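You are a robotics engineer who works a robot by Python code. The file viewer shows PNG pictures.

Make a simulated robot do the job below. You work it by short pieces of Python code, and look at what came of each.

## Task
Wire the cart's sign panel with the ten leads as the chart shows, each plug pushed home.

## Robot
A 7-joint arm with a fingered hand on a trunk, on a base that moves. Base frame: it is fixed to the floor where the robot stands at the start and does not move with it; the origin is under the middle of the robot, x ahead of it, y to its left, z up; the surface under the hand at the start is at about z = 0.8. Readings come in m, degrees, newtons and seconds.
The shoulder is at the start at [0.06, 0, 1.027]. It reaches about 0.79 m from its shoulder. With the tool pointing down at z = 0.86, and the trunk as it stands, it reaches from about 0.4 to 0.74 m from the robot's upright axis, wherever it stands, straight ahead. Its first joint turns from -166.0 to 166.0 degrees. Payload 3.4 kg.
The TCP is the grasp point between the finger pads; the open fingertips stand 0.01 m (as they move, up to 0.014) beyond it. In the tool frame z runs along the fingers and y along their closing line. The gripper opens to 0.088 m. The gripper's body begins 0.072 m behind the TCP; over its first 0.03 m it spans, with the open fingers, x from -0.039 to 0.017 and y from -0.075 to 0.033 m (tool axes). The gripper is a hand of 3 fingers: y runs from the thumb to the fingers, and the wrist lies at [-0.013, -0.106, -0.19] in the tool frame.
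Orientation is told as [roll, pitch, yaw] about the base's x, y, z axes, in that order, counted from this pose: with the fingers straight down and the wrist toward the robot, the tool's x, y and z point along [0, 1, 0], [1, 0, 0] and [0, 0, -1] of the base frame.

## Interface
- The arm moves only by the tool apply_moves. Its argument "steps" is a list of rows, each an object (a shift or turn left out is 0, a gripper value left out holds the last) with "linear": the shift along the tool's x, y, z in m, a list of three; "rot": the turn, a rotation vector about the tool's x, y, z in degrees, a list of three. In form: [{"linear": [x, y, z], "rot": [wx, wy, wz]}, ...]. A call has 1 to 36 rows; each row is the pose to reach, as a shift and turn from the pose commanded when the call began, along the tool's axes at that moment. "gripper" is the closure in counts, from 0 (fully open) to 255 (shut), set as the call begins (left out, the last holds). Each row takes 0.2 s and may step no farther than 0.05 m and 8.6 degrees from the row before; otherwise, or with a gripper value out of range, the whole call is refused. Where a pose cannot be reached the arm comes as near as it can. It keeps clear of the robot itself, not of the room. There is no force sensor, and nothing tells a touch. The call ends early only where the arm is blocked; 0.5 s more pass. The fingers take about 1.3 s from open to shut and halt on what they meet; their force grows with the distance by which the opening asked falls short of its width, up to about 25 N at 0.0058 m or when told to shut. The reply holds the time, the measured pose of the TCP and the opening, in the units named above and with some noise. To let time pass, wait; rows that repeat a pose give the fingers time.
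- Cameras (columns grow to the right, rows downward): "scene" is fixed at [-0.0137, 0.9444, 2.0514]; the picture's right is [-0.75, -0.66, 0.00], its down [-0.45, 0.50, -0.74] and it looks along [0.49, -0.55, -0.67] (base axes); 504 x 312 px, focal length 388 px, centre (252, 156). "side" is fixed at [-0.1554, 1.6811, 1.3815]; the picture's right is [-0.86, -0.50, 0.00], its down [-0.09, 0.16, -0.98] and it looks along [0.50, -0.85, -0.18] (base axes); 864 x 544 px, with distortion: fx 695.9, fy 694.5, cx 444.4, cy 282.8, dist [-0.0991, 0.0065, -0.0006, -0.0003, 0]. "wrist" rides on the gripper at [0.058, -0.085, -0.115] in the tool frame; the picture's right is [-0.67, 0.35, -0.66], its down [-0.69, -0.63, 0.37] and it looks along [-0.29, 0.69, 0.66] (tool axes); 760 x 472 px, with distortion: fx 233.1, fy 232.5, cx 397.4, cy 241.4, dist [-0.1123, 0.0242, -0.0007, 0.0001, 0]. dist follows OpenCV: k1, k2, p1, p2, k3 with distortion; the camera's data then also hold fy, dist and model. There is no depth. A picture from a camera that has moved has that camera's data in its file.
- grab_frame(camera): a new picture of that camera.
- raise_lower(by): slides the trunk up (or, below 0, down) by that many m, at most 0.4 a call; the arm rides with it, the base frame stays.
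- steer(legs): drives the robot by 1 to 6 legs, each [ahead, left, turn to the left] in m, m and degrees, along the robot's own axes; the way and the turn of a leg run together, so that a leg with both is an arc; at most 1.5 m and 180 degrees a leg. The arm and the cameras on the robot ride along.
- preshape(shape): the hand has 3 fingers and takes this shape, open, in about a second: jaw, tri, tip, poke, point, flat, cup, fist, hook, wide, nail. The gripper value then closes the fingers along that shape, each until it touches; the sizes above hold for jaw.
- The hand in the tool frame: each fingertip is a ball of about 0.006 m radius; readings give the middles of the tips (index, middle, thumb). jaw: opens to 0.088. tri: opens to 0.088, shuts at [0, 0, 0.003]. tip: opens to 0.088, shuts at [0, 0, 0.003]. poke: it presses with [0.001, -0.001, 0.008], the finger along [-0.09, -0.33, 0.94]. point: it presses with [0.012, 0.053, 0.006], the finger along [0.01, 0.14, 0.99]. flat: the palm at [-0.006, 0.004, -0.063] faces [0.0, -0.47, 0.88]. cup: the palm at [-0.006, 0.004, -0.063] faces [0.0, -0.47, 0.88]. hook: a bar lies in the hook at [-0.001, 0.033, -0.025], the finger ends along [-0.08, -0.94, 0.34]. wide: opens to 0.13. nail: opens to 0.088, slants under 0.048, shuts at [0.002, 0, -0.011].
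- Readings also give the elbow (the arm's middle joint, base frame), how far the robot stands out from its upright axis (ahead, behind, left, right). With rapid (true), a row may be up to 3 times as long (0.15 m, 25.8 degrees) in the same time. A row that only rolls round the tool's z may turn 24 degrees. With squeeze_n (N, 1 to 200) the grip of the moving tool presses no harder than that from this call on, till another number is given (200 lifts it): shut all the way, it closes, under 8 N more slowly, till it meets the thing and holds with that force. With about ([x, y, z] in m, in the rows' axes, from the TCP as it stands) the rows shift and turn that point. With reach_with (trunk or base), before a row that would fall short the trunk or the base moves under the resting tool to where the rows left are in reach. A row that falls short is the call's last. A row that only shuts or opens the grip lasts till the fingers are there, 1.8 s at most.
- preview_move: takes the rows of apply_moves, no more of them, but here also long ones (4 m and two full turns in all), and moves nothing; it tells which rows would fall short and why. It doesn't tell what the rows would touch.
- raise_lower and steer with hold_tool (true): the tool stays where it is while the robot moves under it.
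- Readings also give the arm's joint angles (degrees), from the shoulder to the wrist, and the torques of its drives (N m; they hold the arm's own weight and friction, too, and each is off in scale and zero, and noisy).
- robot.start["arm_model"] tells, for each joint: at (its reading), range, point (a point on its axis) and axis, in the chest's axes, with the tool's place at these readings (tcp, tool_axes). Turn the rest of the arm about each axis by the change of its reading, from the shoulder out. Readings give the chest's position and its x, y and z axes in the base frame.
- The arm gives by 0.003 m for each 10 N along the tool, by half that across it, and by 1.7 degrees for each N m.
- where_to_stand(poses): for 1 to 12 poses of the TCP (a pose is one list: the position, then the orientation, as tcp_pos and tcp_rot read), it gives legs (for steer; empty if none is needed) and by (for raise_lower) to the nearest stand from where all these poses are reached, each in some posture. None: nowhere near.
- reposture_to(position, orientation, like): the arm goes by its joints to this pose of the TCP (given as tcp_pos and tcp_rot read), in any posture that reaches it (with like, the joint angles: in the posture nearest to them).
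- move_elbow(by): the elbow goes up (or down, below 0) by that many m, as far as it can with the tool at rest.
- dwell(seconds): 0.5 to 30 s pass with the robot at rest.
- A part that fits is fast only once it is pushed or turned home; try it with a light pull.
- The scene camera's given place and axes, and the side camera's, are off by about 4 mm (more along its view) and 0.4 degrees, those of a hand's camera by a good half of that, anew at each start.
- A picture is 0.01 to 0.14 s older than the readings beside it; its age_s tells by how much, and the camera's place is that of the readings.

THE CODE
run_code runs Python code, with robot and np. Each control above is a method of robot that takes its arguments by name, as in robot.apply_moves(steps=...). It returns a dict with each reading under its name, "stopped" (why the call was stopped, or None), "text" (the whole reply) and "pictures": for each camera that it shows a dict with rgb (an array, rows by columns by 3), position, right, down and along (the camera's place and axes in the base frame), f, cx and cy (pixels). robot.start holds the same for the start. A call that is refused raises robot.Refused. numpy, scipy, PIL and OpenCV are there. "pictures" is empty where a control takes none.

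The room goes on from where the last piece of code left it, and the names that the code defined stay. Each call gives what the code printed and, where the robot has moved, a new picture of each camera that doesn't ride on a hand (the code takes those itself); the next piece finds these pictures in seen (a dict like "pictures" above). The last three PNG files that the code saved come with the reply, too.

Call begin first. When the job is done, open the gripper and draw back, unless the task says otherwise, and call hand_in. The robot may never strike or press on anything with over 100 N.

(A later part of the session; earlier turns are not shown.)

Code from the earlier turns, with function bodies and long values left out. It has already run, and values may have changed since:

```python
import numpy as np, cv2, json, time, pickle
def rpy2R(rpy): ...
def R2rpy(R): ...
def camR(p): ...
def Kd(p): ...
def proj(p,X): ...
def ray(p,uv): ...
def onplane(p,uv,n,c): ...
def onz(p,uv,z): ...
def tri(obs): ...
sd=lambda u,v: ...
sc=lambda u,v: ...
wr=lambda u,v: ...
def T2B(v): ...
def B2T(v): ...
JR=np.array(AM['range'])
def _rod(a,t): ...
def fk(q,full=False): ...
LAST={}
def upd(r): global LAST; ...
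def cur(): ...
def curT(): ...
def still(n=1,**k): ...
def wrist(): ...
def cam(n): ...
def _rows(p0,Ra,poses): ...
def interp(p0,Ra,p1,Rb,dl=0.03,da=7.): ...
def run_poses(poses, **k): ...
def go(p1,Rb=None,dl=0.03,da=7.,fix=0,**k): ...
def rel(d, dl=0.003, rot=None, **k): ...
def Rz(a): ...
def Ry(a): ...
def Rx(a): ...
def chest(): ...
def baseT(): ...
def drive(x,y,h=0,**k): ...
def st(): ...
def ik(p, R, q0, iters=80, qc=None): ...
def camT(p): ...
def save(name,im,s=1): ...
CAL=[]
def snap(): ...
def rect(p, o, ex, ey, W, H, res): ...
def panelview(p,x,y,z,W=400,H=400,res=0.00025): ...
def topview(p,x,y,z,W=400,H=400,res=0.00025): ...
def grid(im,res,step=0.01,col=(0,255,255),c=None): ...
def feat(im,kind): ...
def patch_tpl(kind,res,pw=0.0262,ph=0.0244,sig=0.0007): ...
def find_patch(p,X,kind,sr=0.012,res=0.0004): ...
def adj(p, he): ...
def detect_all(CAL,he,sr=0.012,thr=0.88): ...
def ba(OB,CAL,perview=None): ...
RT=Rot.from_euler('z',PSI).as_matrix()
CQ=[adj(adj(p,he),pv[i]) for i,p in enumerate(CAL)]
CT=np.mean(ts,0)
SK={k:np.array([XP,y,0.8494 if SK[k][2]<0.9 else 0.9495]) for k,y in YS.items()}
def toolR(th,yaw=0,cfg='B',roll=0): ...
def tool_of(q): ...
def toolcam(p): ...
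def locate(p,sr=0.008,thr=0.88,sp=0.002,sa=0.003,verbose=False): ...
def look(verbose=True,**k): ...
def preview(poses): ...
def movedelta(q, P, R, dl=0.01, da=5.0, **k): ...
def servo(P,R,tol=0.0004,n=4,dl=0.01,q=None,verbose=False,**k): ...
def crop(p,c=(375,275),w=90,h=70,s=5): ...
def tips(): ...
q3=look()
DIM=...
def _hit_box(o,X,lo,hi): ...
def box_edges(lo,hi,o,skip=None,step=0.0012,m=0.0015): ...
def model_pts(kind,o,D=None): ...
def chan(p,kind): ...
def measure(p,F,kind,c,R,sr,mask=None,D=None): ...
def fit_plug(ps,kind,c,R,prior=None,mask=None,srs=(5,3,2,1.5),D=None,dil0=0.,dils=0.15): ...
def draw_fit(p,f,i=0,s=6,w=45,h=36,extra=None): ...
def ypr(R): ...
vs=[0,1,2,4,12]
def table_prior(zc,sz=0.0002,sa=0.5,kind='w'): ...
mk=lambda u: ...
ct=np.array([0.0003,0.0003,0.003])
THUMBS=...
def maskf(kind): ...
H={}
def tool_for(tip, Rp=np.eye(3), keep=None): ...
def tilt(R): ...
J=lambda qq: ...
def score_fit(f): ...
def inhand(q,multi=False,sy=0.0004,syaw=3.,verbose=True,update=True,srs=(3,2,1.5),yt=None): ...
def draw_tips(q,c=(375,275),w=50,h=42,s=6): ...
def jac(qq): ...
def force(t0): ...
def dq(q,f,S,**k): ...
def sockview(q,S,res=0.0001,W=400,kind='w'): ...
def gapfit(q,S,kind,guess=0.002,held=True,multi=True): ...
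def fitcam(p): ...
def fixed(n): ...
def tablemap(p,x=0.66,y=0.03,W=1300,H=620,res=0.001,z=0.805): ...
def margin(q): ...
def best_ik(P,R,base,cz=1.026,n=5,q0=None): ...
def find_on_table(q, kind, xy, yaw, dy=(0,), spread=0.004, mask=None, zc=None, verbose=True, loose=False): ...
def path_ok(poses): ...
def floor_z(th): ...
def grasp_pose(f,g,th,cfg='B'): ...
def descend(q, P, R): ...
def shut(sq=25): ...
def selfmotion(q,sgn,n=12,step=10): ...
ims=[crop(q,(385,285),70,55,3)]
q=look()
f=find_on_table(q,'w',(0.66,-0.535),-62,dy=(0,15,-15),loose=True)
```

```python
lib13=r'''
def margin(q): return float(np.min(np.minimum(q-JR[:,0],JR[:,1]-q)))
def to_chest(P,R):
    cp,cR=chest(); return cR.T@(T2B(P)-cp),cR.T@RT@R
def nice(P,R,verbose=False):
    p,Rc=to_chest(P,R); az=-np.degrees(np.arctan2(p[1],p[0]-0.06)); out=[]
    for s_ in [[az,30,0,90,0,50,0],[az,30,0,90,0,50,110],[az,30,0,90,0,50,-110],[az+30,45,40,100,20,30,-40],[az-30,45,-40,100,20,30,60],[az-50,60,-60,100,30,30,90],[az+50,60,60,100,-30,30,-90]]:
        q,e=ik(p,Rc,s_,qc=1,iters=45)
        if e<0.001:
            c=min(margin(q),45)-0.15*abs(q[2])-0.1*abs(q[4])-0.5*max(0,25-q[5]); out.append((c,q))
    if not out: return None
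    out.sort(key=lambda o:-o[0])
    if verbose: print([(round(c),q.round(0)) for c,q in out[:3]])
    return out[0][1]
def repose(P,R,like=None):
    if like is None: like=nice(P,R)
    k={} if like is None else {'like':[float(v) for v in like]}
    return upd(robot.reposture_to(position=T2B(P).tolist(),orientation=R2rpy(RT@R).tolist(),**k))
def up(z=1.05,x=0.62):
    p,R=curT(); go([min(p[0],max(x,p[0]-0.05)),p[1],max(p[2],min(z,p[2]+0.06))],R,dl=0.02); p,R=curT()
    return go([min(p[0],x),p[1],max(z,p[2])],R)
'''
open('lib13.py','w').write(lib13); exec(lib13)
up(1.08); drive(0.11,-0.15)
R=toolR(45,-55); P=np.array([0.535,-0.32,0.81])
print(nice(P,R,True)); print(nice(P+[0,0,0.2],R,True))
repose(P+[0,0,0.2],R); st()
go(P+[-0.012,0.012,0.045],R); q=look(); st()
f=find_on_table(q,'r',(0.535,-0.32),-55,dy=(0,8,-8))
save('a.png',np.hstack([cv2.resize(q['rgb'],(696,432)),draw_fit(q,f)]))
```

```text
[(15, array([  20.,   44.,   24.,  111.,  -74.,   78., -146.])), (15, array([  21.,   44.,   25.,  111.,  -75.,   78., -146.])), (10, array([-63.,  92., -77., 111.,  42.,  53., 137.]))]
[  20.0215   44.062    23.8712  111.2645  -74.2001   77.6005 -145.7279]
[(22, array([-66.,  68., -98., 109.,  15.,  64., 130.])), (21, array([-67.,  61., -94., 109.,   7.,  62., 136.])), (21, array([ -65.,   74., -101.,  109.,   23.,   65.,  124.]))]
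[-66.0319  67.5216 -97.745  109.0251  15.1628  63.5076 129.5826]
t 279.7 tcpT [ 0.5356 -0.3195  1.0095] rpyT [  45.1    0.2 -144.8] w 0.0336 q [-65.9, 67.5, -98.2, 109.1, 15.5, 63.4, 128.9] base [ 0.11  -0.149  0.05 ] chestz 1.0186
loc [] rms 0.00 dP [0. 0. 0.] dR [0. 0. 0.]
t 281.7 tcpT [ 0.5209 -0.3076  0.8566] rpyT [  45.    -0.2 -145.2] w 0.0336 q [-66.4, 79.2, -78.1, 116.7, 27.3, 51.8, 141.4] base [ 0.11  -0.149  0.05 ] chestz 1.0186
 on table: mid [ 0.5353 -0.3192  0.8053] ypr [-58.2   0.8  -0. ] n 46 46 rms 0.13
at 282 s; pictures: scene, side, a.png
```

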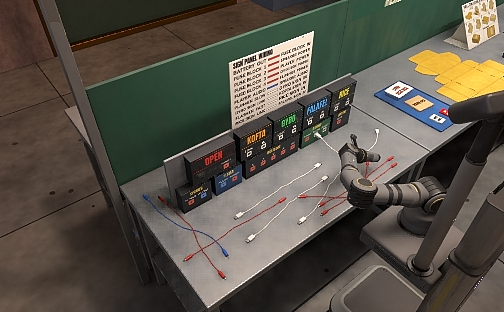

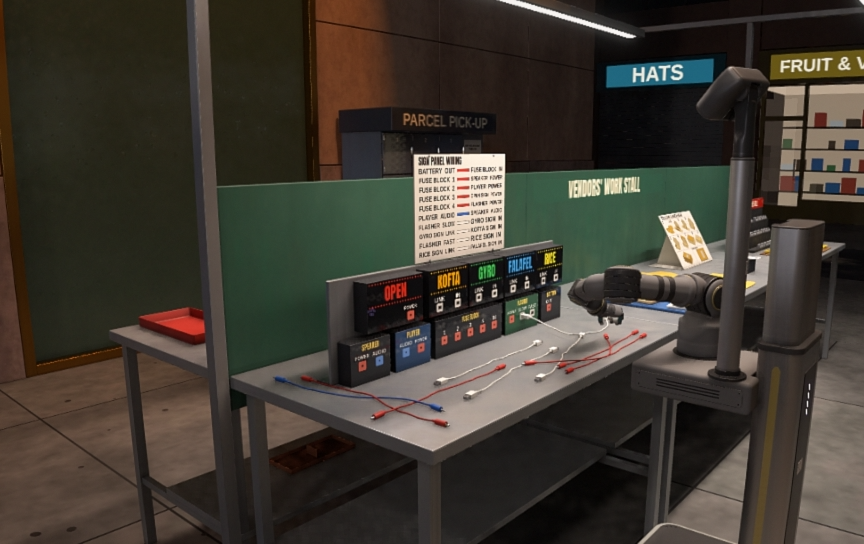

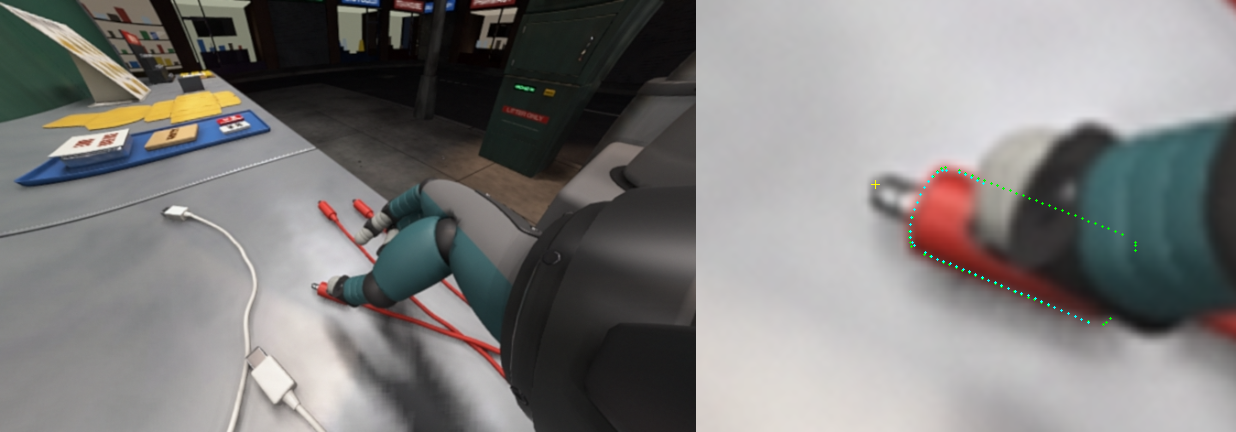

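```python
LOS=CT/np.linalg.norm(CT)
P,R=grasp_pose(f,0.016,44)
q=servo(P+R@LOS*0.018+[0,0,0.002],R,q=q,n=2,tol=0.001)
f=find_on_table(q,'r',f['mid'],f['yaw'],spread=0.002); ims=[draw_fit(q,f)]; qr0=q; fr0=f
P,R=grasp_pose(f,0.016,44)
q=descend(q,P,R); f=find_on_table(q,'r',f['mid'],f['yaw'],spread=0); ims.append(draw_fit(q,f)); qr1=q; fr1=f
print(tips()[[0,2]].ravel())
shut(25); q=look(); qr2=q; print(LAST['gripper_width'],tips()[[0,2]].ravel()); 
rel([0,0,0.02],0.004); q=look(); qr3=q; print(LAST['gripper_width'],tips()[[0,2]].ravel())
save('a.png',np.vstack([np.hstack(ims),np.hstack([crop(x,(372,277),45,36,6) for x in (qr2,qr3)])]))
```

```text
on table: mid [ 0.5356 -0.3202  0.8052] ypr [-56.8   0.9   0. ] n 73 64 rms 0.23
 at grasp, off by [-1.8 -1.4  1.2] 0
 on table: mid [ 0.5345 -0.319   0.8055] ypr [-56.5   1.4  -0.1] n 68 58 rms 0.28
[ 0.      0.0231  0.0033 -0.0007 -0.0233  0.0029]
loc [] rms 0.00 dP [0. 0. 0.] dR [0. 0. 0.]
0.0055 [ 0.0015  0.009   0.0024  0.0008 -0.0075  0.0018]
loc [] rms 0.00 dP [0. 0. 0.] dR [0. 0. 0.]
0.0055 [ 0.0015  0.009   0.0024  0.     -0.0081  0.0012]
at 294 s; pictures: scene, side, a.png
```

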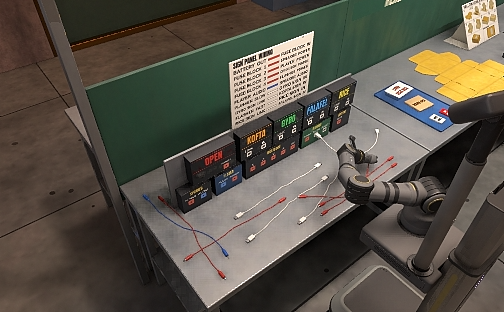

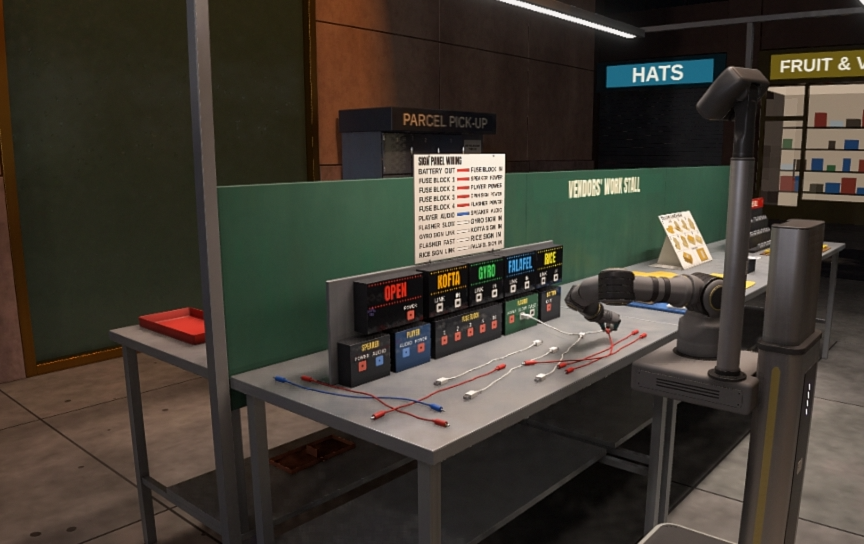

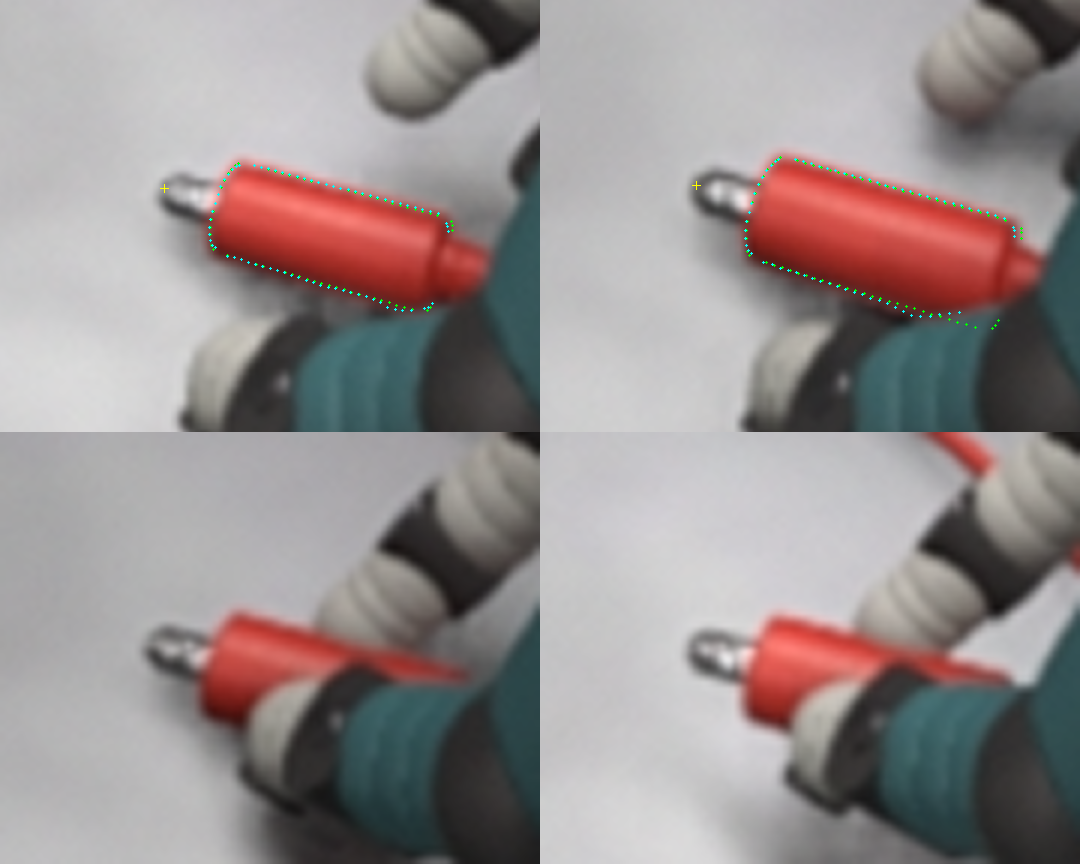

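```python
ZT=0.8011; EOFF.clear()
out=[]
ps=[CQ[i] for i in vs]
for Hh in [0.009,0.010,0.011,0.012]:
  for th_ in [0.006,0.007,0.008]:
    DIM['w'].update(H=Hh,th=th_)
    f=fit_plug(ps,'w',[0.6653,-0.1303,0.8112-Hh/2],Rz(-88),dils=1,prior=table_prior(0.8052,0.01),srs=(2,1.5))
    g=fit_plug(q3,'w',[0.7118,0.3649,0.8414-Hh/2],Rz(92),mask=mk,dils=0.3,srs=(2,1.5))
    print(Hh,th_,round(f['rms'],3),f['c'],f['n'],f['inl'],round(f['dil'],2),'| lifted',round(g['rms'],3),g['n'],g['inl'],ypr(g['R']))
ps=[CQ[i] for i in [13,14,15,16,17]]
for L,W in [(0.027,0.012),(0.028,0.012),(0.027,0.0125),(0.028,0.0125),(0.027,0.013),(0.028,0.013)]:
    DIM['r'].update(L=L,W=W)
    f=fit_plug(ps,'r',[0.607,0.1385,0.807],Rz(-90),dils=1,prior=table_prior(0.807,0.01,0.2,'r')); print(L,W,f['c'],ypr(f['R']),f['n'],round(f['rms'],3),f['inl'],round(f['dil'],2))
```

```text
0.009 0.006 0.334 [ 0.665  -0.1303  0.8062] 572 423 0.28 | lifted 0.203 63 57 [92.8 -1.7  0.8]
0.009 0.007 0.327 [ 0.665  -0.1303  0.8061] 572 431 0.28 | lifted 0.192 65 60 [92.9 -1.5  0.7]
0.009 0.008 0.326 [ 0.665  -0.1303  0.8061] 578 429 0.28 | lifted 0.206 66 62 [93.1 -1.4  0.5]
0.01 0.006 0.309 [ 0.665  -0.1304  0.806 ] 572 436 0.06 | lifted 0.177 62 60 [92.2 -1.2 -0.8]
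0.01 0.007 0.305 [ 0.665  -0.1304  0.806 ] 575 440 0.06 | lifted 0.168 64 62 [92.3 -0.9 -0.8]
0.01 0.008 0.303 [ 0.6651 -0.1304  0.8059] 579 439 0.07 | lifted 0.179 65 63 [92.4 -0.7 -0.9]
0.011 0.006 0.303 [ 0.6651 -0.1304  0.8056] 586 479 -0.01 | lifted 0.163 64 62 [92.  -1.1 -2.1]
0.011 0.007 0.295 [ 0.6652 -0.1304  0.8055] 587 487 -0.0 | lifted 0.152 66 65 [92.  -0.8 -2.1]
0.011 0.008 0.292 [ 0.6652 -0.1304  0.8055] 592 495 -0.0 | lifted 0.161 67 66 [92.1 -0.6 -2.1]
0.012 0.006 0.266 [ 0.6652 -0.1304  0.8052] 601 515 -0.12 | lifted 0.158 65 63 [91.9 -1.3 -3.5]
0.012 0.007 0.259 [ 0.6653 -0.1304  0.8051] 601 528 -0.12 | lifted 0.146 68 66 [91.9 -1.1 -3.5]
0.012 0.008 0.257 [ 0.6653 -0.1304  0.8051] 607 535 -0.12 | lifted 0.155 68 66 [91.9 -0.8 -3.5]
0.027 0.012 [0.6074 0.1391 0.805 ] [-89.9  -0.1  -0. ] 320 0.266 287 0.27
0.028 0.012 [0.6075 0.139  0.8046] [-90.   -0.2   0. ] 329 0.304 285 0.26
0.027 0.0125 [0.6074 0.1389 0.8052] [-89.9  -0.1  -0. ] 320 0.235 286 -0.19
0.028 0.0125 [0.6075 0.1387 0.805 ] [-90.   -0.2   0. ] 327 0.259 287 -0.22
0.027 0.013 [0.6074 0.1391 0.8053] [-89.9  -0.1  -0. ] 330 0.263 286 -0.66
0.028 0.013 [0.6074 0.1384 0.8053] [-90.   -0.1   0. ] 332 0.245 298 -0.7
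at 294 s; pictures: none, as the robot has not moved
```

```python
ZT=0.7992; DIM['w'].update(H=0.012,th=0.0075); DIM['r'].update(L=0.0273,W=0.0124)
EOFF.update({('w','body',(0,0,1),True):-0.05,('w','body',(0,1,0),True):-0.5,('w','body',(0,1,1),False):0.8,('w','body',(1,0,1),False):0.3,('w','body',(1,1,1),True):0.12,('w','body',(2,0,0),True):-0.5,('w','body',(2,1,1),True):-0.6,
('w','tongue',(0,1,0),True):-0.2,('w','tongue',(1,1,1),True):0.36})
THUMBS['r']=np.array([(366,289),(372,282),(378,280),(386,278),(391,281),(404,282),(406,262),(420,240),(470,240),(470,340),(360,340),(365,300)],np.float32)
H.clear(); H.update(kind='r',g=0.016,c=qr1['R'].T@(fr1['c']-qr1['tcp']),R=qr1['R'].T@fr1['R'],minl=25)
ims=[]
for x in (qr2,qr3):
    f=inhand(x,multi=True,sy=0.0005,syaw=2,yt=0.001); ims.append(draw_fit(f['p'],f))
save('a.png',np.hstack(ims+[draw_tips(qr3,h=36)]))
```

```text
plug tip [ 0.5444 -0.3404  0.8033] ypr [-58.5   6.4  -0.2] grip [-3.2  1.2  3.7] n 41 41 rms 0.16 dil -0.06
 plug tip [ 0.5444 -0.3388  0.8224] ypr [-58.4   6.6  -0.1] grip [-3.6  1.2  3.7] n 40 38 rms 0.18 dil -0.06
at 294 s; pictures: a.png
```

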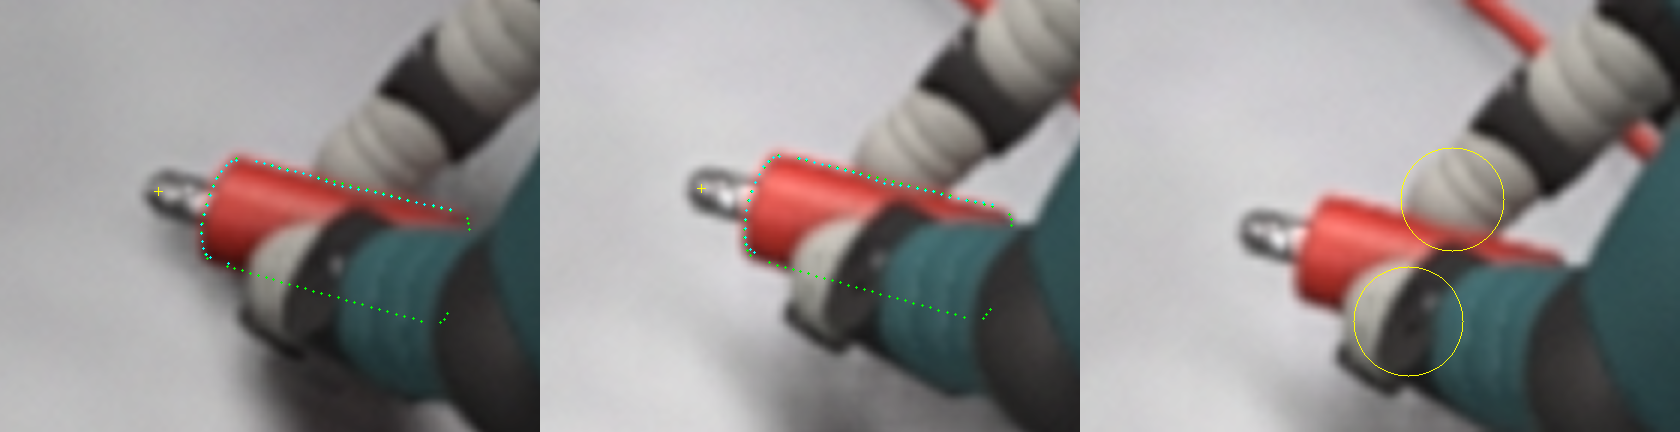

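```python
rel([0,0,-0.0195],0.004); still(2,gripper=165); rel([0,0,0.05],0.01); up(1.03)
drive(0.11,-0.05)
Pt=np.array([0.725,0.03,0.81])
repose(Pt+[-0.08,0,0.2],toolR(40,70)); st()
def floortest(th,roll=0,cen=ct,z0=0.813):
    R=toolR(th,70,roll=roll); q=look(False)
    q=servo(np.array([Pt[0],Pt[1],z0+0.01])-R@cen,R,q=q,n=2,tol=0.001,dl=0.02)
    rel([0,0,-0.01],0.003); q=look(False); t0=np.array(LAST['joint torques']); out=[]
    for i in range(14):
        rel([0,0,-0.001],0.001); q=look(False); F=force(t0); z=(q['tcp']+q['R']@cen)[2]; out.append((round((z-ZT)*1000,1),round(-F[2],1)))
        if F[2]<-5: break
    T=tips(); print(th,roll,[(float(a),float(b)) for a,b in out[-6:]],'tips z',[round(((q['tcp']+q['R']@T[j])[2]-ZT)*1000,1) for j in(0,2)],len(q['nob']))
    rel([0,0,0.02],0.005)
still(gripper=185)
go(Pt+[0,0,0.04],toolR(40,70))
for th,ro in [(45,0),(35,0),(45,10),(45,-10)]: floortest(th,ro)
```

```text
t 306.5 tcpT [0.6448 0.0308 1.0109] rpyT [ 39.9   0.1 -20. ] w 0.0329 q [-6.2, 3.1, -7.2, 117.4, 62.3, 19.2, -19.7] base [ 0.108 -0.054  0.05 ] chestz 1.0186
45 0 [(9.6, -0.1), (9.3, 0.8), (8.9, 2.5), (7.6, 2.5), (7.9, 4.9), (7.9, 7.0)] tips z [np.float64(7.7), np.float64(9.5)] 8
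35 0 [(11.2, -1.7), (10.8, -1.7), (9.4, -2.0), (8.6, -0.7), (8.9, 0.5), (9.1, 5.7)] tips z [np.float64(8.9), np.float64(9.2)] 8
45 10 [(13.2, 0.3), (12.3, -0.1), (12.3, 2.6), (11.9, 3.8), (11.3, 6.4)] tips z [np.float64(8.4), np.float64(15.1)] 8
45 -10 [(13.1, -0.1), (12.1, -0.2), (11.3, 2.0), (11.6, 5.0), (11.7, 6.7)] tips z [np.float64(14.1), np.float64(9.1)] 13
at 359 s; pictures: scene, side
```

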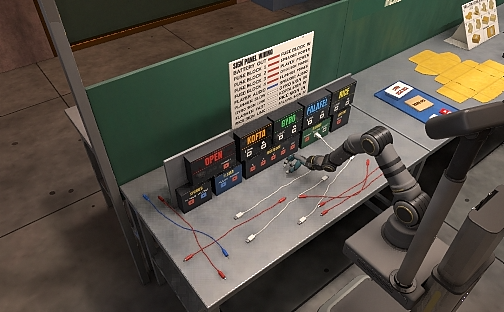

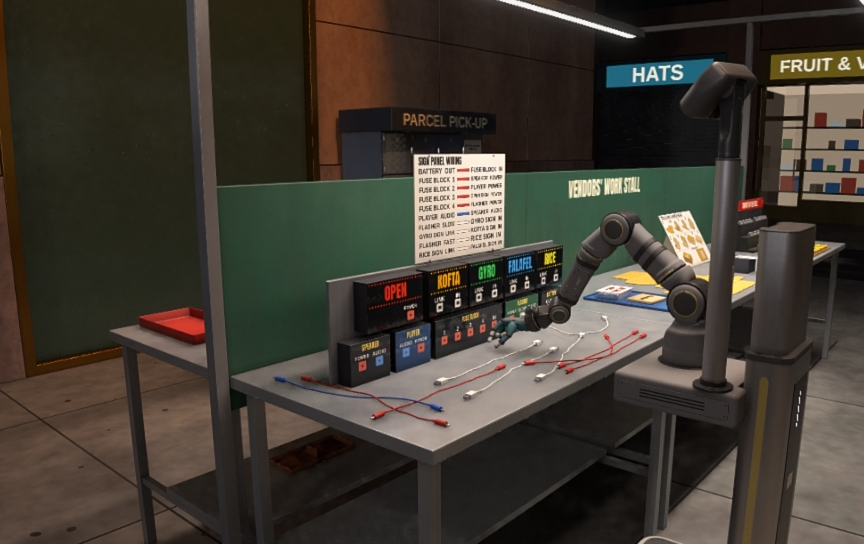

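```python
floortest(0,0); floortest(20,0)
go([0.70,0.03,0.89],toolR(20,70)); upd(robot.preshape(shape='nail')); still(gripper=185); print(tips(),LAST['gripper_width'])
cn=np.array([0.002,0,-0.011])
for th,ro in [(0,0),(30,0),(45,0)]: floortest(th,ro,cn,z0=0.815)
q=look(False); save('a.png',draw_tips(q,w=70,h=60,s=5))
```

```text
0 0 [(11.5, 1.2), (10.7, -0.3), (8.6, 0.2), (8.6, 0.4), (7.9, 3.4), (8.2, 5.7)] tips z [np.float64(7.8), np.float64(8.6)] 4
20 0 [(10.5, -0.8), (9.2, 0.1), (9.1, 0.5), (8.4, 3.7), (8.9, 3.9), (8.7, 5.5)] tips z [np.float64(8.5), np.float64(9.7)] 6
[[ 0.0022  0.0181 -0.0118]
 [-0.0083 -0.0027 -0.039 ]
 [ 0.0012 -0.0176 -0.0115]] 0.0238
0 0 [(7.6, -0.2), (7.6, 0.3), (7.1, 1.4), (7.1, 4.6), (7.1, 3.9), (6.9, 5.6)] tips z [np.float64(6.8), np.float64(7.9)] 4
30 0 [(10.8, 0.9), (10.3, 0.6), (8.9, 0.6), (8.5, 3.1), (8.2, 2.5), (8.4, 6.0)] tips z [np.float64(8.1), np.float64(8.6)] 7
45 0 [(9.8, -0.1), (9.5, -0.3), (8.4, 0.1), (7.9, 1.1), (8.6, 4.4), (8.2, 5.6)] tips z [np.float64(8.2), np.float64(7.6)] 8
at 442 s; pictures: scene, side, a.png
```

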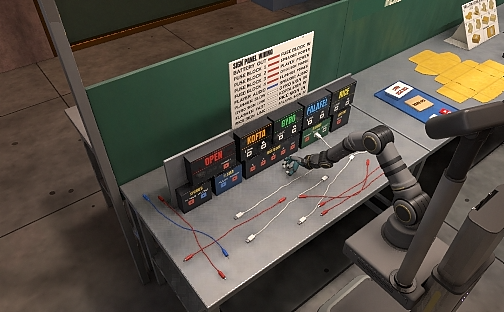

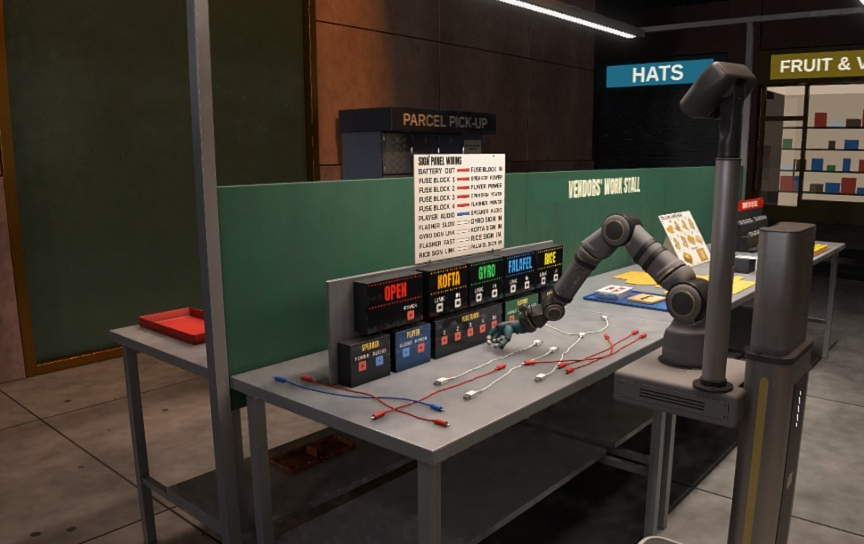

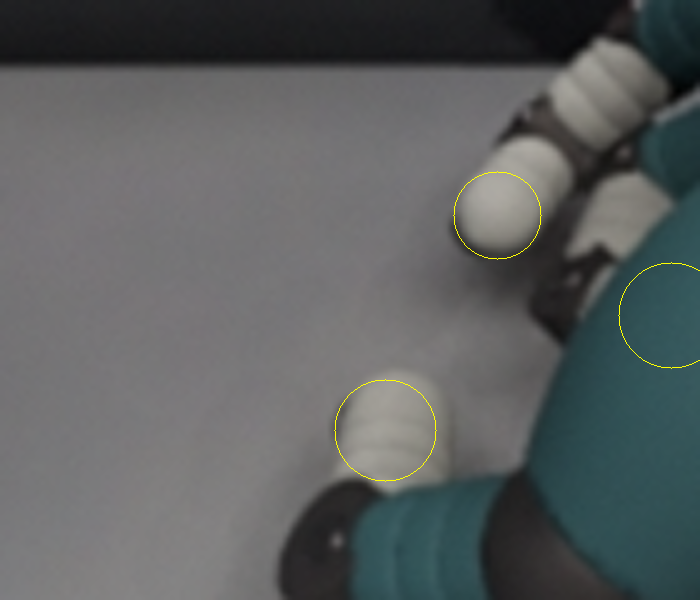

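```python
ct=np.array([0.0018,0.0,-0.0115])
def floor_z(th): return 0.8072
up(1.03); drive(0.11,-0.15)
R=toolR(44,-57); P=np.array([0.535,-0.32,0.807])-R@ct
repose(P+[0,0,0.2],R); still(gripper=170); st()
LOS=(CT-ct)/np.linalg.norm(CT-ct)
go(P+R@LOS*0.03,R); q=look()
f=find_on_table(q,'r',(0.534,-0.319),-57,dy=(0,8,-8)); ims=[draw_fit(q,f)]
P,R=grasp_pose(f,0.016,44)
q=descend(q,P,R); f=find_on_table(q,'r',f['mid'],f['yaw'],spread=0); ims.append(draw_fit(q,f)); qr1=q; fr1=f
print(tips()[[0,2]].ravel())
still(1,gripper=255,squeeze_n=8); still(2); q=look(); qr2=q; print(LAST['gripper_width'],tips()[[0,2]].ravel()); 
rel([0,0,0.02],0.004); q=look(); qr3=q; print(LAST['gripper_width'],tips()[[0,2]].ravel())
still(4,gripper=255,squeeze_n=25); q=look(); qr4=q; print(LAST['gripper_width'],tips()[[0,2]].ravel())
save('a.png',np.hstack([crop(x,(385,270),42,36,5) for x in (qr1,qr2,qr3,qr4)]))
```

```text
t 450.8 tcpT [ 0.5402 -0.3243  0.9977] rpyT [  44.1   -0.1 -147.2] w 0.0295 q [-62.5, 69.4, -96.5, 106.9, 17.7, 65.0, 129.2] base [ 0.11  -0.152 -0.05 ] chestz 1.018
loc [] rms 0.00 dP [0. 0. 0.] dR [0. 0. 0.]
 on table: mid [ 0.5342 -0.3196  0.8058] ypr [-56.1   2.3  -0.5] n 65 62 rms 0.20
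 at grasp, off by [-1.   0.   0.5] 0
 on table: mid [ 0.5368 -0.3149  0.8052] ypr [-54.5   0.   -0. ] n 50 38 rms 0.38
[ 0.0003  0.021  -0.0101  0.0014 -0.0205 -0.0118]
loc [] rms 0.00 dP [0. 0. 0.] dR [0. 0. 0.]
0.0054 [ 0.0036  0.0056 -0.0095  0.0031 -0.0132 -0.0104]
loc [] rms 0.00 dP [0. 0. 0.] dR [0. 0. 0.]
0.0064 [ 0.0043  0.0064 -0.0089  0.002  -0.0153 -0.0113]
loc [] rms 0.00 dP [0. 0. 0.] dR [0. 0. 0.]
0.0048 [ 0.0039  0.0065 -0.0094  0.0018 -0.0134 -0.0118]
at 465 s; pictures: scene, side, a.png
```

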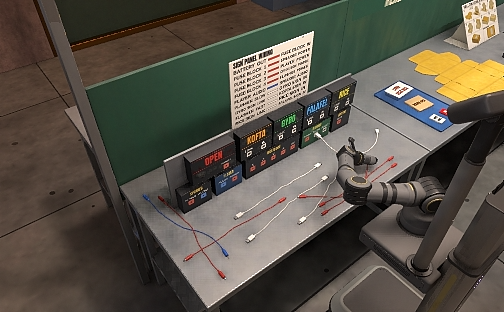

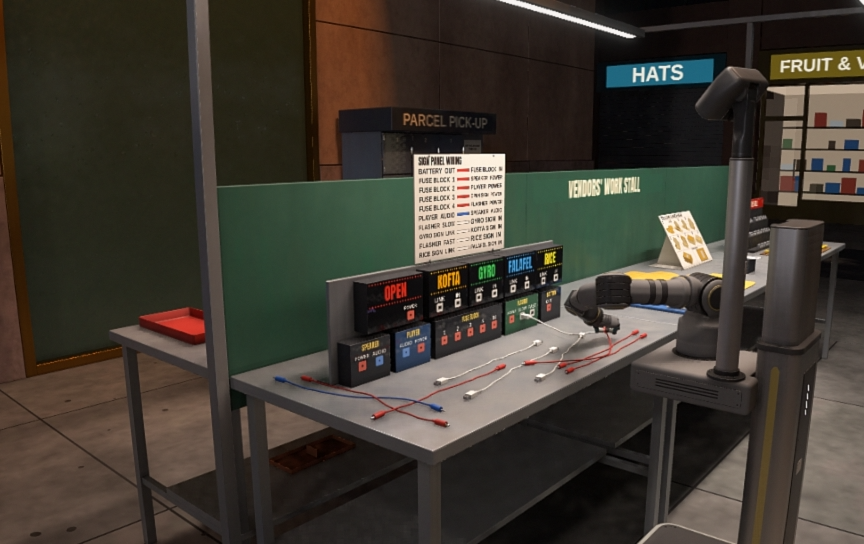

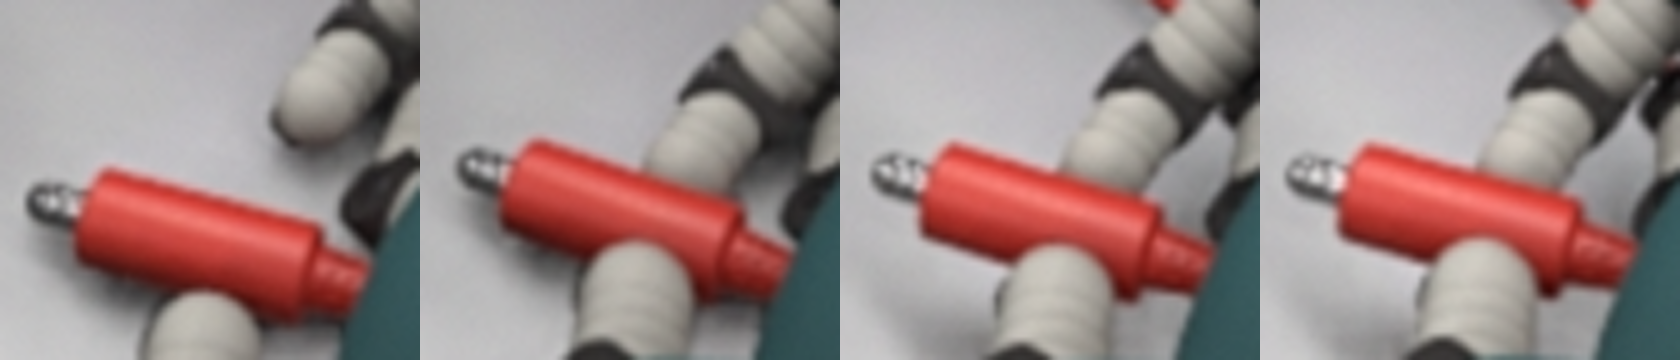

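```python
lib14=r'''
def maskf(kind=None,T=None):
    T=tips() if T is None else np.array(T); pt=toolcam(CAL[0]); u0=proj(pt,T[2]); r=0.0068*233/np.linalg.norm(T[2]-CT)+1.5
    def m(u):
        if np.hypot(*(u-u0))<r: return True
        if u[1]>u0[1] and abs(u[0]-u0[0]+0.1*(u[1]-u0[1]))<r+1: return True
        return u[0]>418-0.25*(u[1]-285)
    return m
def tipmid(n=1):
    T=tips(); return (T[0]+T[2])/2
'''
open('lib14.py','w').write(lib14); exec(lib14)
H.clear(); H.update(kind='r',g=0.019,c=qr1['R'].T@(fr1['c']-qr1['tcp']),R=qr1['R'].T@fr1['R'],minl=45)
ims=[]
for x in (qr2,qr3,qr4):
    T=np.array(x['st']['fingertips']); print((T[0]+T[2])/2*1000)
    f=inhand(x,multi=True,sy=0.01,syaw=30,yt=-0.0035); f=inhand(x,sy=0.0004,syaw=30,yt=-0.0035); f=inhand(x,sy=0.0004,syaw=1,yt=-0.0035); ims.append(draw_fit(f['p'],f))
print(np.sqrt(np.diag(f['cov'])))
save('a.png',np.hstack(ims))
S=SK['bat']
print(preview([(np.array([0.56,-0.32,0.89]),toolR(44,-50)),(np.array([0.68,-0.29,0.89]),toolR(44,0)),(np.array([0.78,-0.28,0.85]),toolR(44,0))])[:200])
```

```text
[ 3.35 -3.8  -9.95]
 plug tip [ 0.5506 -0.3403  0.8048] ypr [-65.3   7.8  -0.3] grip [  3.3  -4.8 -11.3] n 55 53 rms 0.17 dil -0.10
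 plug tip [ 0.5506 -0.3411  0.8041] ypr [-63.8   6.1  -0.1] grip [ 2.6 -3.7 -9.9] n 54 50 rms 0.18 dil -0.04
 plug tip [ 0.5527 -0.3398  0.8072] ypr [-58.   -0.9   0.2] grip [ 2.1 -3.3 -9.8] n 55 49 rms 0.24 dil -0.13
[  3.15  -4.45 -10.1 ]
 plug tip [ 0.5495 -0.3421  0.8224] ypr [-61.6   5.9  -0.2] grip [ 2.3 -3.1 -9.1] n 55 53 rms 0.15 dil -0.11
 plug tip [ 0.5495 -0.3419  0.8226] ypr [-62.2   6.6  -0.3] grip [ 2.5 -3.4 -9.5] n 55 53 rms 0.15 dil -0.13
 plug tip [ 0.551  -0.341   0.8248] ypr [-57.8   1.4   0.1] grip [ 2.1 -3.1 -9.4] n 56 52 rms 0.18 dil -0.21
[  2.85  -3.45 -10.6 ]
 plug tip [ 0.5502 -0.3416  0.8227] ypr [-60.    6.   -1.2] grip [ 2.5 -3.1 -9.5] n 56 56 rms 0.12 dil -0.08
 plug tip [ 0.5502 -0.3414  0.8228] ypr [-60.4   6.5  -1.3] grip [ 2.7 -3.4 -9.9] n 55 55 rms 0.11 dil -0.10
 plug tip [ 0.5512 -0.3408  0.8244] ypr [-57.4   2.9  -1. ] grip [ 2.4 -3.2 -9.8] n 56 56 rms 0.12 dil -0.16
[0.0003 0.0004 0.0005 0.01   0.0202 0.0147 0.0682]
every row is in reach
fingertips at the last pose, as now bent (base frame): [[0.712, -0.42, 0.861], [0.678, -0.405, 0.88], [0.713, -0.399, 0.861]]
at 465 s; pictures: scene, side, a.png
```

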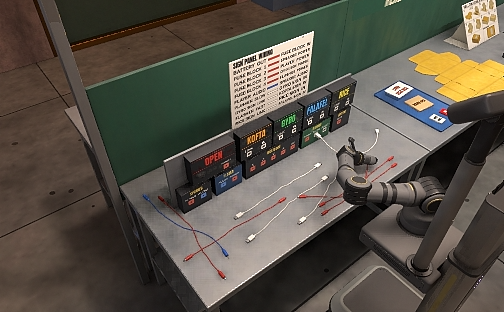

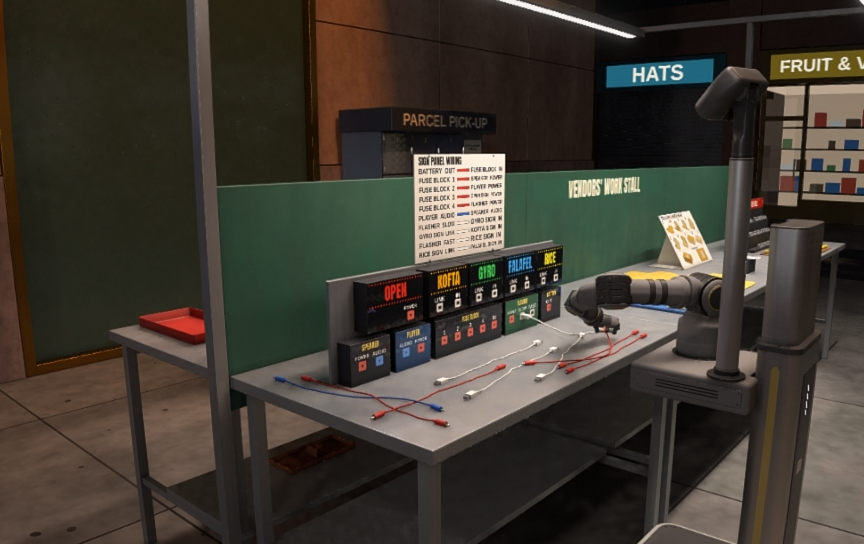

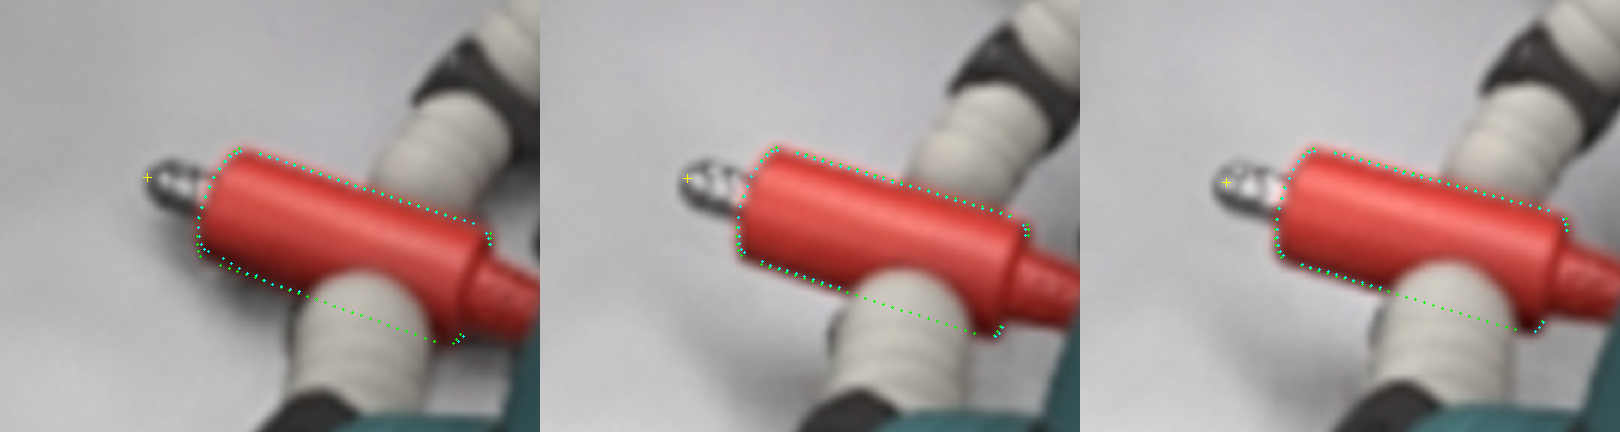

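```python
go([0.56,-0.32,0.89],toolR(44,-50),dl=0.015); go([0.68,-0.29,0.89],toolR(44,0),dl=0.015,da=6); drive(0.11,-0.27); q=look(); st()
for nm,x,ff in [('r0',qr0,fr0),('r1',qr1,fr1)]+[('cal%d'%i,CQ[i],dict(c=np.array([0.6074,0.1389,0.8052]),R=Rz(-90))) for i in(13,14,16,17)]:
    f0=find_on_table(x,'r',ff['c']-ff['R'][:,0]*0.0137,ypr(ff['R'])[0],verbose=False,mask=maskf('r',x['st']['fingertips']) if nm=='r1' else None)
    o=[]
    for L in [0.0268,0.0273,0.028]:
        DIM['r']['L']=L
        f=fit_plug(x,'r',f0['c'],f0['R'],prior=lambda c,R:[((c-R[:,0]*0.014)[2]-0.8052)/0.0003],dils=0.3,srs=(2,1.5),mask=maskf('r',x['st']['fingertips']) if nm=='r1' else None); o.append((float(ypr(f['R'])[1]),round(f['rms'],2),round(float(f['dil']),2)))
    DIM['r']['L']=0.0273; print(nm,f0['mid'],f0['yaw'],f0['inl'],o)
f=inhand(q,multi=True,sy=0.0005,syaw=30,yt=-0.0035); print(tips()[[0,2]].ravel())
save('a.png',np.hstack([cv2.resize(q['rgb'],(696,432)),draw_fit(f['p'],f)]))
```

```text
loc ['flF', 'bat', 'rL', 'rI'] rms 0.08 dP [ 0.1 -2.2 -0.4] dR [-0.09  0.1  -0.05]
t 470.7 tcpT [ 0.6781 -0.4084  0.8896] rpyT [ 44.   -0.1 -89.7] w 0.0047 q [-49.3, 50.0, -65.5, 114.4, 18.3, 1.9, 97.5] base [ 0.112 -0.271 -0.05 ] chestz 1.0169
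r0 [ 0.5359 -0.3202  0.8055] -57.5 67 [(5.8, 0.18, -0.06), (7.8, 0.15, -0.08), (11.6, 0.13, -0.09)]
r1 [ 0.5403 -0.3192  0.8055] -55.8 56 [(4.2, 0.21, -0.01), (5.2, 0.15, -0.06), (9.8, 0.15, -0.08)]
cal13 [0.6075 0.1526 0.8048] -90.2 63 [(-0.1, 0.12, -0.0), (-2.9, 0.1, -0.01), (-6.4, 0.1, -0.02)]
cal14 [0.6078 0.1529 0.8042] -90.3 61 [(-4.7, 0.12, -0.16), (-7.4, 0.11, -0.16), (-10.7, 0.11, -0.16)]
cal16 [0.6074 0.1533 0.8047] -90.1 64 [(-0.6, 0.12, -0.12), (-3.6, 0.09, -0.13), (-7.5, 0.07, -0.13)]
cal17 [0.6074 0.1523 0.805 ] -90.0 64 [(-1.6, 0.1, -0.05), (3.9, 0.1, -0.07), (0.4, 0.11, -0.07)]
 plug tip [ 0.7029 -0.4082  0.898 ] ypr [-6.3  2.6 -1.5] grip [ 2.6 -3.6 -9.6] n 55 55 rms 0.11 dil -0.07
[ 0.0034  0.0051 -0.0101  0.0032 -0.0136 -0.0113]
at 471 s; pictures: scene, side, a.png
```

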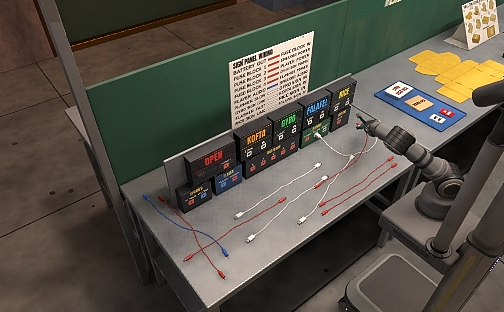

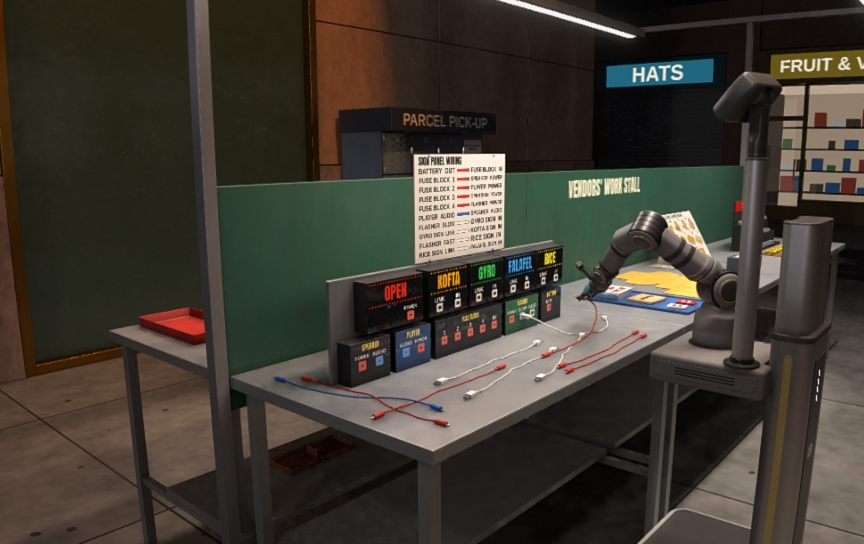

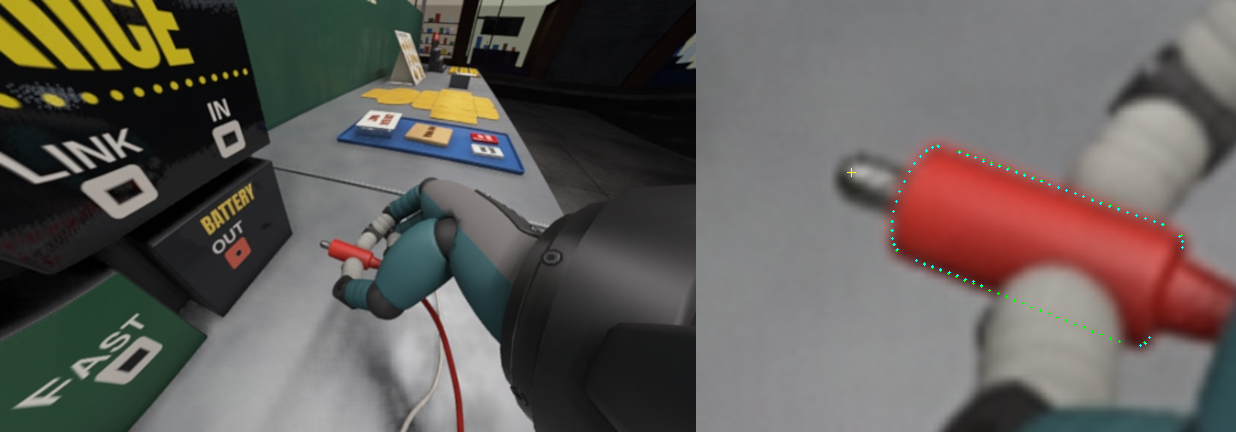

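```python
src=open('lib8.py').read()
a=src.index("        r=D['W']/2; rho"); b=src.index("    return pts\ndef chan")
src=src[:a]+'''        r=D['W']/2; rho=np.hypot(o[1],o[2]); a0=np.arctan2(o[2],o[1]); da=np.arccos(r/rho)
        for s in(-1,1):
            a=a0+s*da; N=np.array([0,np.cos(a),np.sin(a)])
            for x in np.arange(-D['L']+0.002,-0.0015,0.001): pts.append((np.array([x,0,0])+r*N,np.array([1.,0,0]),N,True,1.,'side%d'%s))
        for x,sg in((0,1),(-D['L'],-1)):
            facing=(o[0]-x)*sg>0
            for j,t in enumerate(np.linspace(-1.05,1.05,13)):
                a=a0+(t if not facing else np.pi-t); N=np.array([0,np.cos(a),np.sin(a)]); X=np.array([x,0,0])+r*N
                rr=(D['tw']/2+0.0008) if sg>0 else 0.0042
                if (facing or sg<0) and abs(np.sin(t))*r<rr: continue
                pts.append((X,np.array([0,-np.sin(a),np.cos(a)]),np.array([sg,0,0.]),True,1.,('front' if sg>0 else 'rear')+str(j)+'fn'[int(facing)]))
        rp=D['tw']/2; cp=np.array([D['tl']-rp,0,0]); v=o-cp; v/=np.linalg.norm(v); e1=np.array([1.,0,0])-v*v[0]; e1/=np.linalg.norm(e1); e2=np.cross(v,e1)
        for j,t in enumerate(np.linspace(-1.4,1.4,9)):
            N=e1*np.cos(t)+e2*np.sin(t); pts.append((cp+rp*N,-e1*np.sin(t)+e2*np.cos(t),N,False,0.8,'pin%d'%j))
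'''+src[b:]
src=src.replace("""    prof=0
    for k in(-0.5,0.5):
        S=u[:,None,:]+s[None,:,None]*n[:,None,:]+k*t[:,None,:]
        prof=prof+map_coordinates(F,[S[...,1],S[...,0]],order=3,mode='nearest',prefilter=False)/2
""","""    prof=0; isp=np.array([e[5][:3]=='pin' for e in pts])
    for k in(-0.5,0.5):
        S=u[:,None,:]+s[None,:,None]*n[:,None,:]+k*t[:,None,:]
        v=map_coordinates(F[0],[S[...,1],S[...,0]],order=3,mode='nearest',prefilter=False)
        if isp.any(): v[isp]=map_coordinates(F[1],[S[isp,:,1],S[isp,:,0]],order=3,mode='nearest',prefilter=False)
        prof=prof+v/2
""")
src=src.replace("inn=np.array([[-DIM[kind]['L']/2 if e[5]!='tongue' else DIM[kind]['tl']/2,0,0] for e in pts])","inn=np.array([[-DIM[kind]['L']/2 if e[5][:3] not in('ton','pin') else DIM[kind]['tl']/2,0,0] for e in pts])")
src=src.replace("if e[5]=='tongue' and (c+R@e[0])[0]","if e[5][:3] in('ton','pin') and (c+R@e[0])[0]")
src=src.replace("Fs=[spline_filter(chan(p,kind),3) for p in ps]","Fs=[getF(p,kind) for p in ps]")
src=src.replace("def fit_plug(","""_FC={}
def getF(p,kind):
    key=(id(p['rgb']),kind)
    if key not in _FC:
        if len(_FC)>12: _FC.clear()
        _FC[key]=(spline_filter(chan(p,kind),3),spline_filter(-chan(p,'w'),3),p['rgb'])
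    return _FC[key]
def fit_plug(""")
src=src.replace("DIM={'w':","if 'DIM' not in globals(): DIM={'w':")
open('lib8.py','w').write(src); exec(src)
def learn(views,kind,zc):
    for k in [k for k in EOFF if k[0]==kind]: del EOFF[k]
    acc={}
    for x,ff in views:
        m=maskf(kind,x['st']['fingertips']) if x['st']['shape']=='nail' else None
        f=fit_plug(x,kind,ff['c'],ff['R'],prior=table_prior(zc,0.00005,0.05,kind),dils=0.01,srs=(4,2.5,2),mask=m)
        for e in f['ms'][0]: acc.setdefault(e[6],[]).append(float((e[1]-proj(x,f['c']+f['R']@e[0]))@e[2]))
    for k,v in acc.items(): EOFF[k]=float(np.median(v))
    print({k[1]:(round(np.median(v),2),len(v)) for k,v in acc.items()})
RV=[(qr0,fr0),(qr1,dict(c=np.array([0.5403,-0.3192,0.8052])+Rz(-55.8)[:,0]*0.0137,R=Rz(-55.8)))]
learn(RV,'r',0.8052)
for x,ff in RV:
    f=fit_plug(x,'r',ff['c'],ff['R'],prior=lambda c,R:[((c-R[:,0]*0.014)[2]-0.8052)/0.0003],dils=0.3,srs=(3,2,1.5),mask=maskf('r',x['st']['fingertips']) if x is qr1 else None); print(ypr(f['R']),f['rms'],f['n'])
for x in (qr2,qr3,qr4,q):
    f=inhand(x,multi=True,sy=0.0005,syaw=30,yt=-0.0038)
save('a.png',draw_fit(f['p'],f))
```

```text
{'side-1': (np.float64(-0.16), 36), 'side1': (np.float64(-0.06), 48), 'front0f': (np.float64(-0.35), 2), 'front1f': (np.float64(-0.16), 2), 'front2f': (np.float64(-0.03), 2), 'front3f': (np.float64(0.17), 2), 'front4f': (np.float64(0.27), 2), 'front5f': (np.float64(0.16), 2), 'front6f': (np.float64(-0.01), 2), 'front7f': (np.float64(0.04), 2), 'front8f': (np.float64(0.11), 2), 'front9f': (np.float64(0.05), 2), 'front10f': (np.float64(-0.05), 2), 'front11f': (np.float64(-0.15), 2), 'front12f': (np.float64(-0.28), 2), 'rear0n': (np.float64(0.42), 2), 'rear1n': (np.float64(0.51), 2), 'rear11n': (np.float64(-0.03), 2), 'rear12n':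 (np.float64(-0.14), 2), 'pin0': (np.float64(-0.39), 2), 'pin1': (np.float64(-0.25), 2), 'pin2': (np.float64(-0.07), 2), 'pin3': (np.float64(0.2), 2), 'pin4': (np.float64(0.28), 2), 'pin5': (np.float64(0.3), 2), 'pin6': (np.float64(0.26), 2), 'pin7': (np.float64(0.14), 2), 'pin8': (np.float64(0.03), 2)}
[-55.7  -0.8   0. ] 0.1376269332391054 74
[-55.    0.9   0. ] 0.1080236956337529 62
 plug tip [ 0.5521 -0.34    0.8066] ypr [-60.    1.1  -1.2] grip [  2.3  -3.7 -10.2] n 58 57 rms 0.13 dil -0.07
 plug tip [ 0.5515 -0.3405  0.8258] ypr [-56.5  -0.4  -1.3] grip [ 2.  -3.2 -9.5] n 58 58 rms 0.12 dil -0.17
 plug tip [ 0.5527 -0.3395  0.827 ] ypr [-53.6  -2.1  -1.4] grip [  2.4  -3.3 -10.1] n 58 58 rms 0.12 dil -0.15
 plug tip [ 0.7028 -0.4063  0.9005] ypr [-2.2 -2.7 -1.4] grip [ 2.4 -3.5 -9.7] n 58 58 rms 0.09 dil -0.10
at 471 s; pictures: a.png
```

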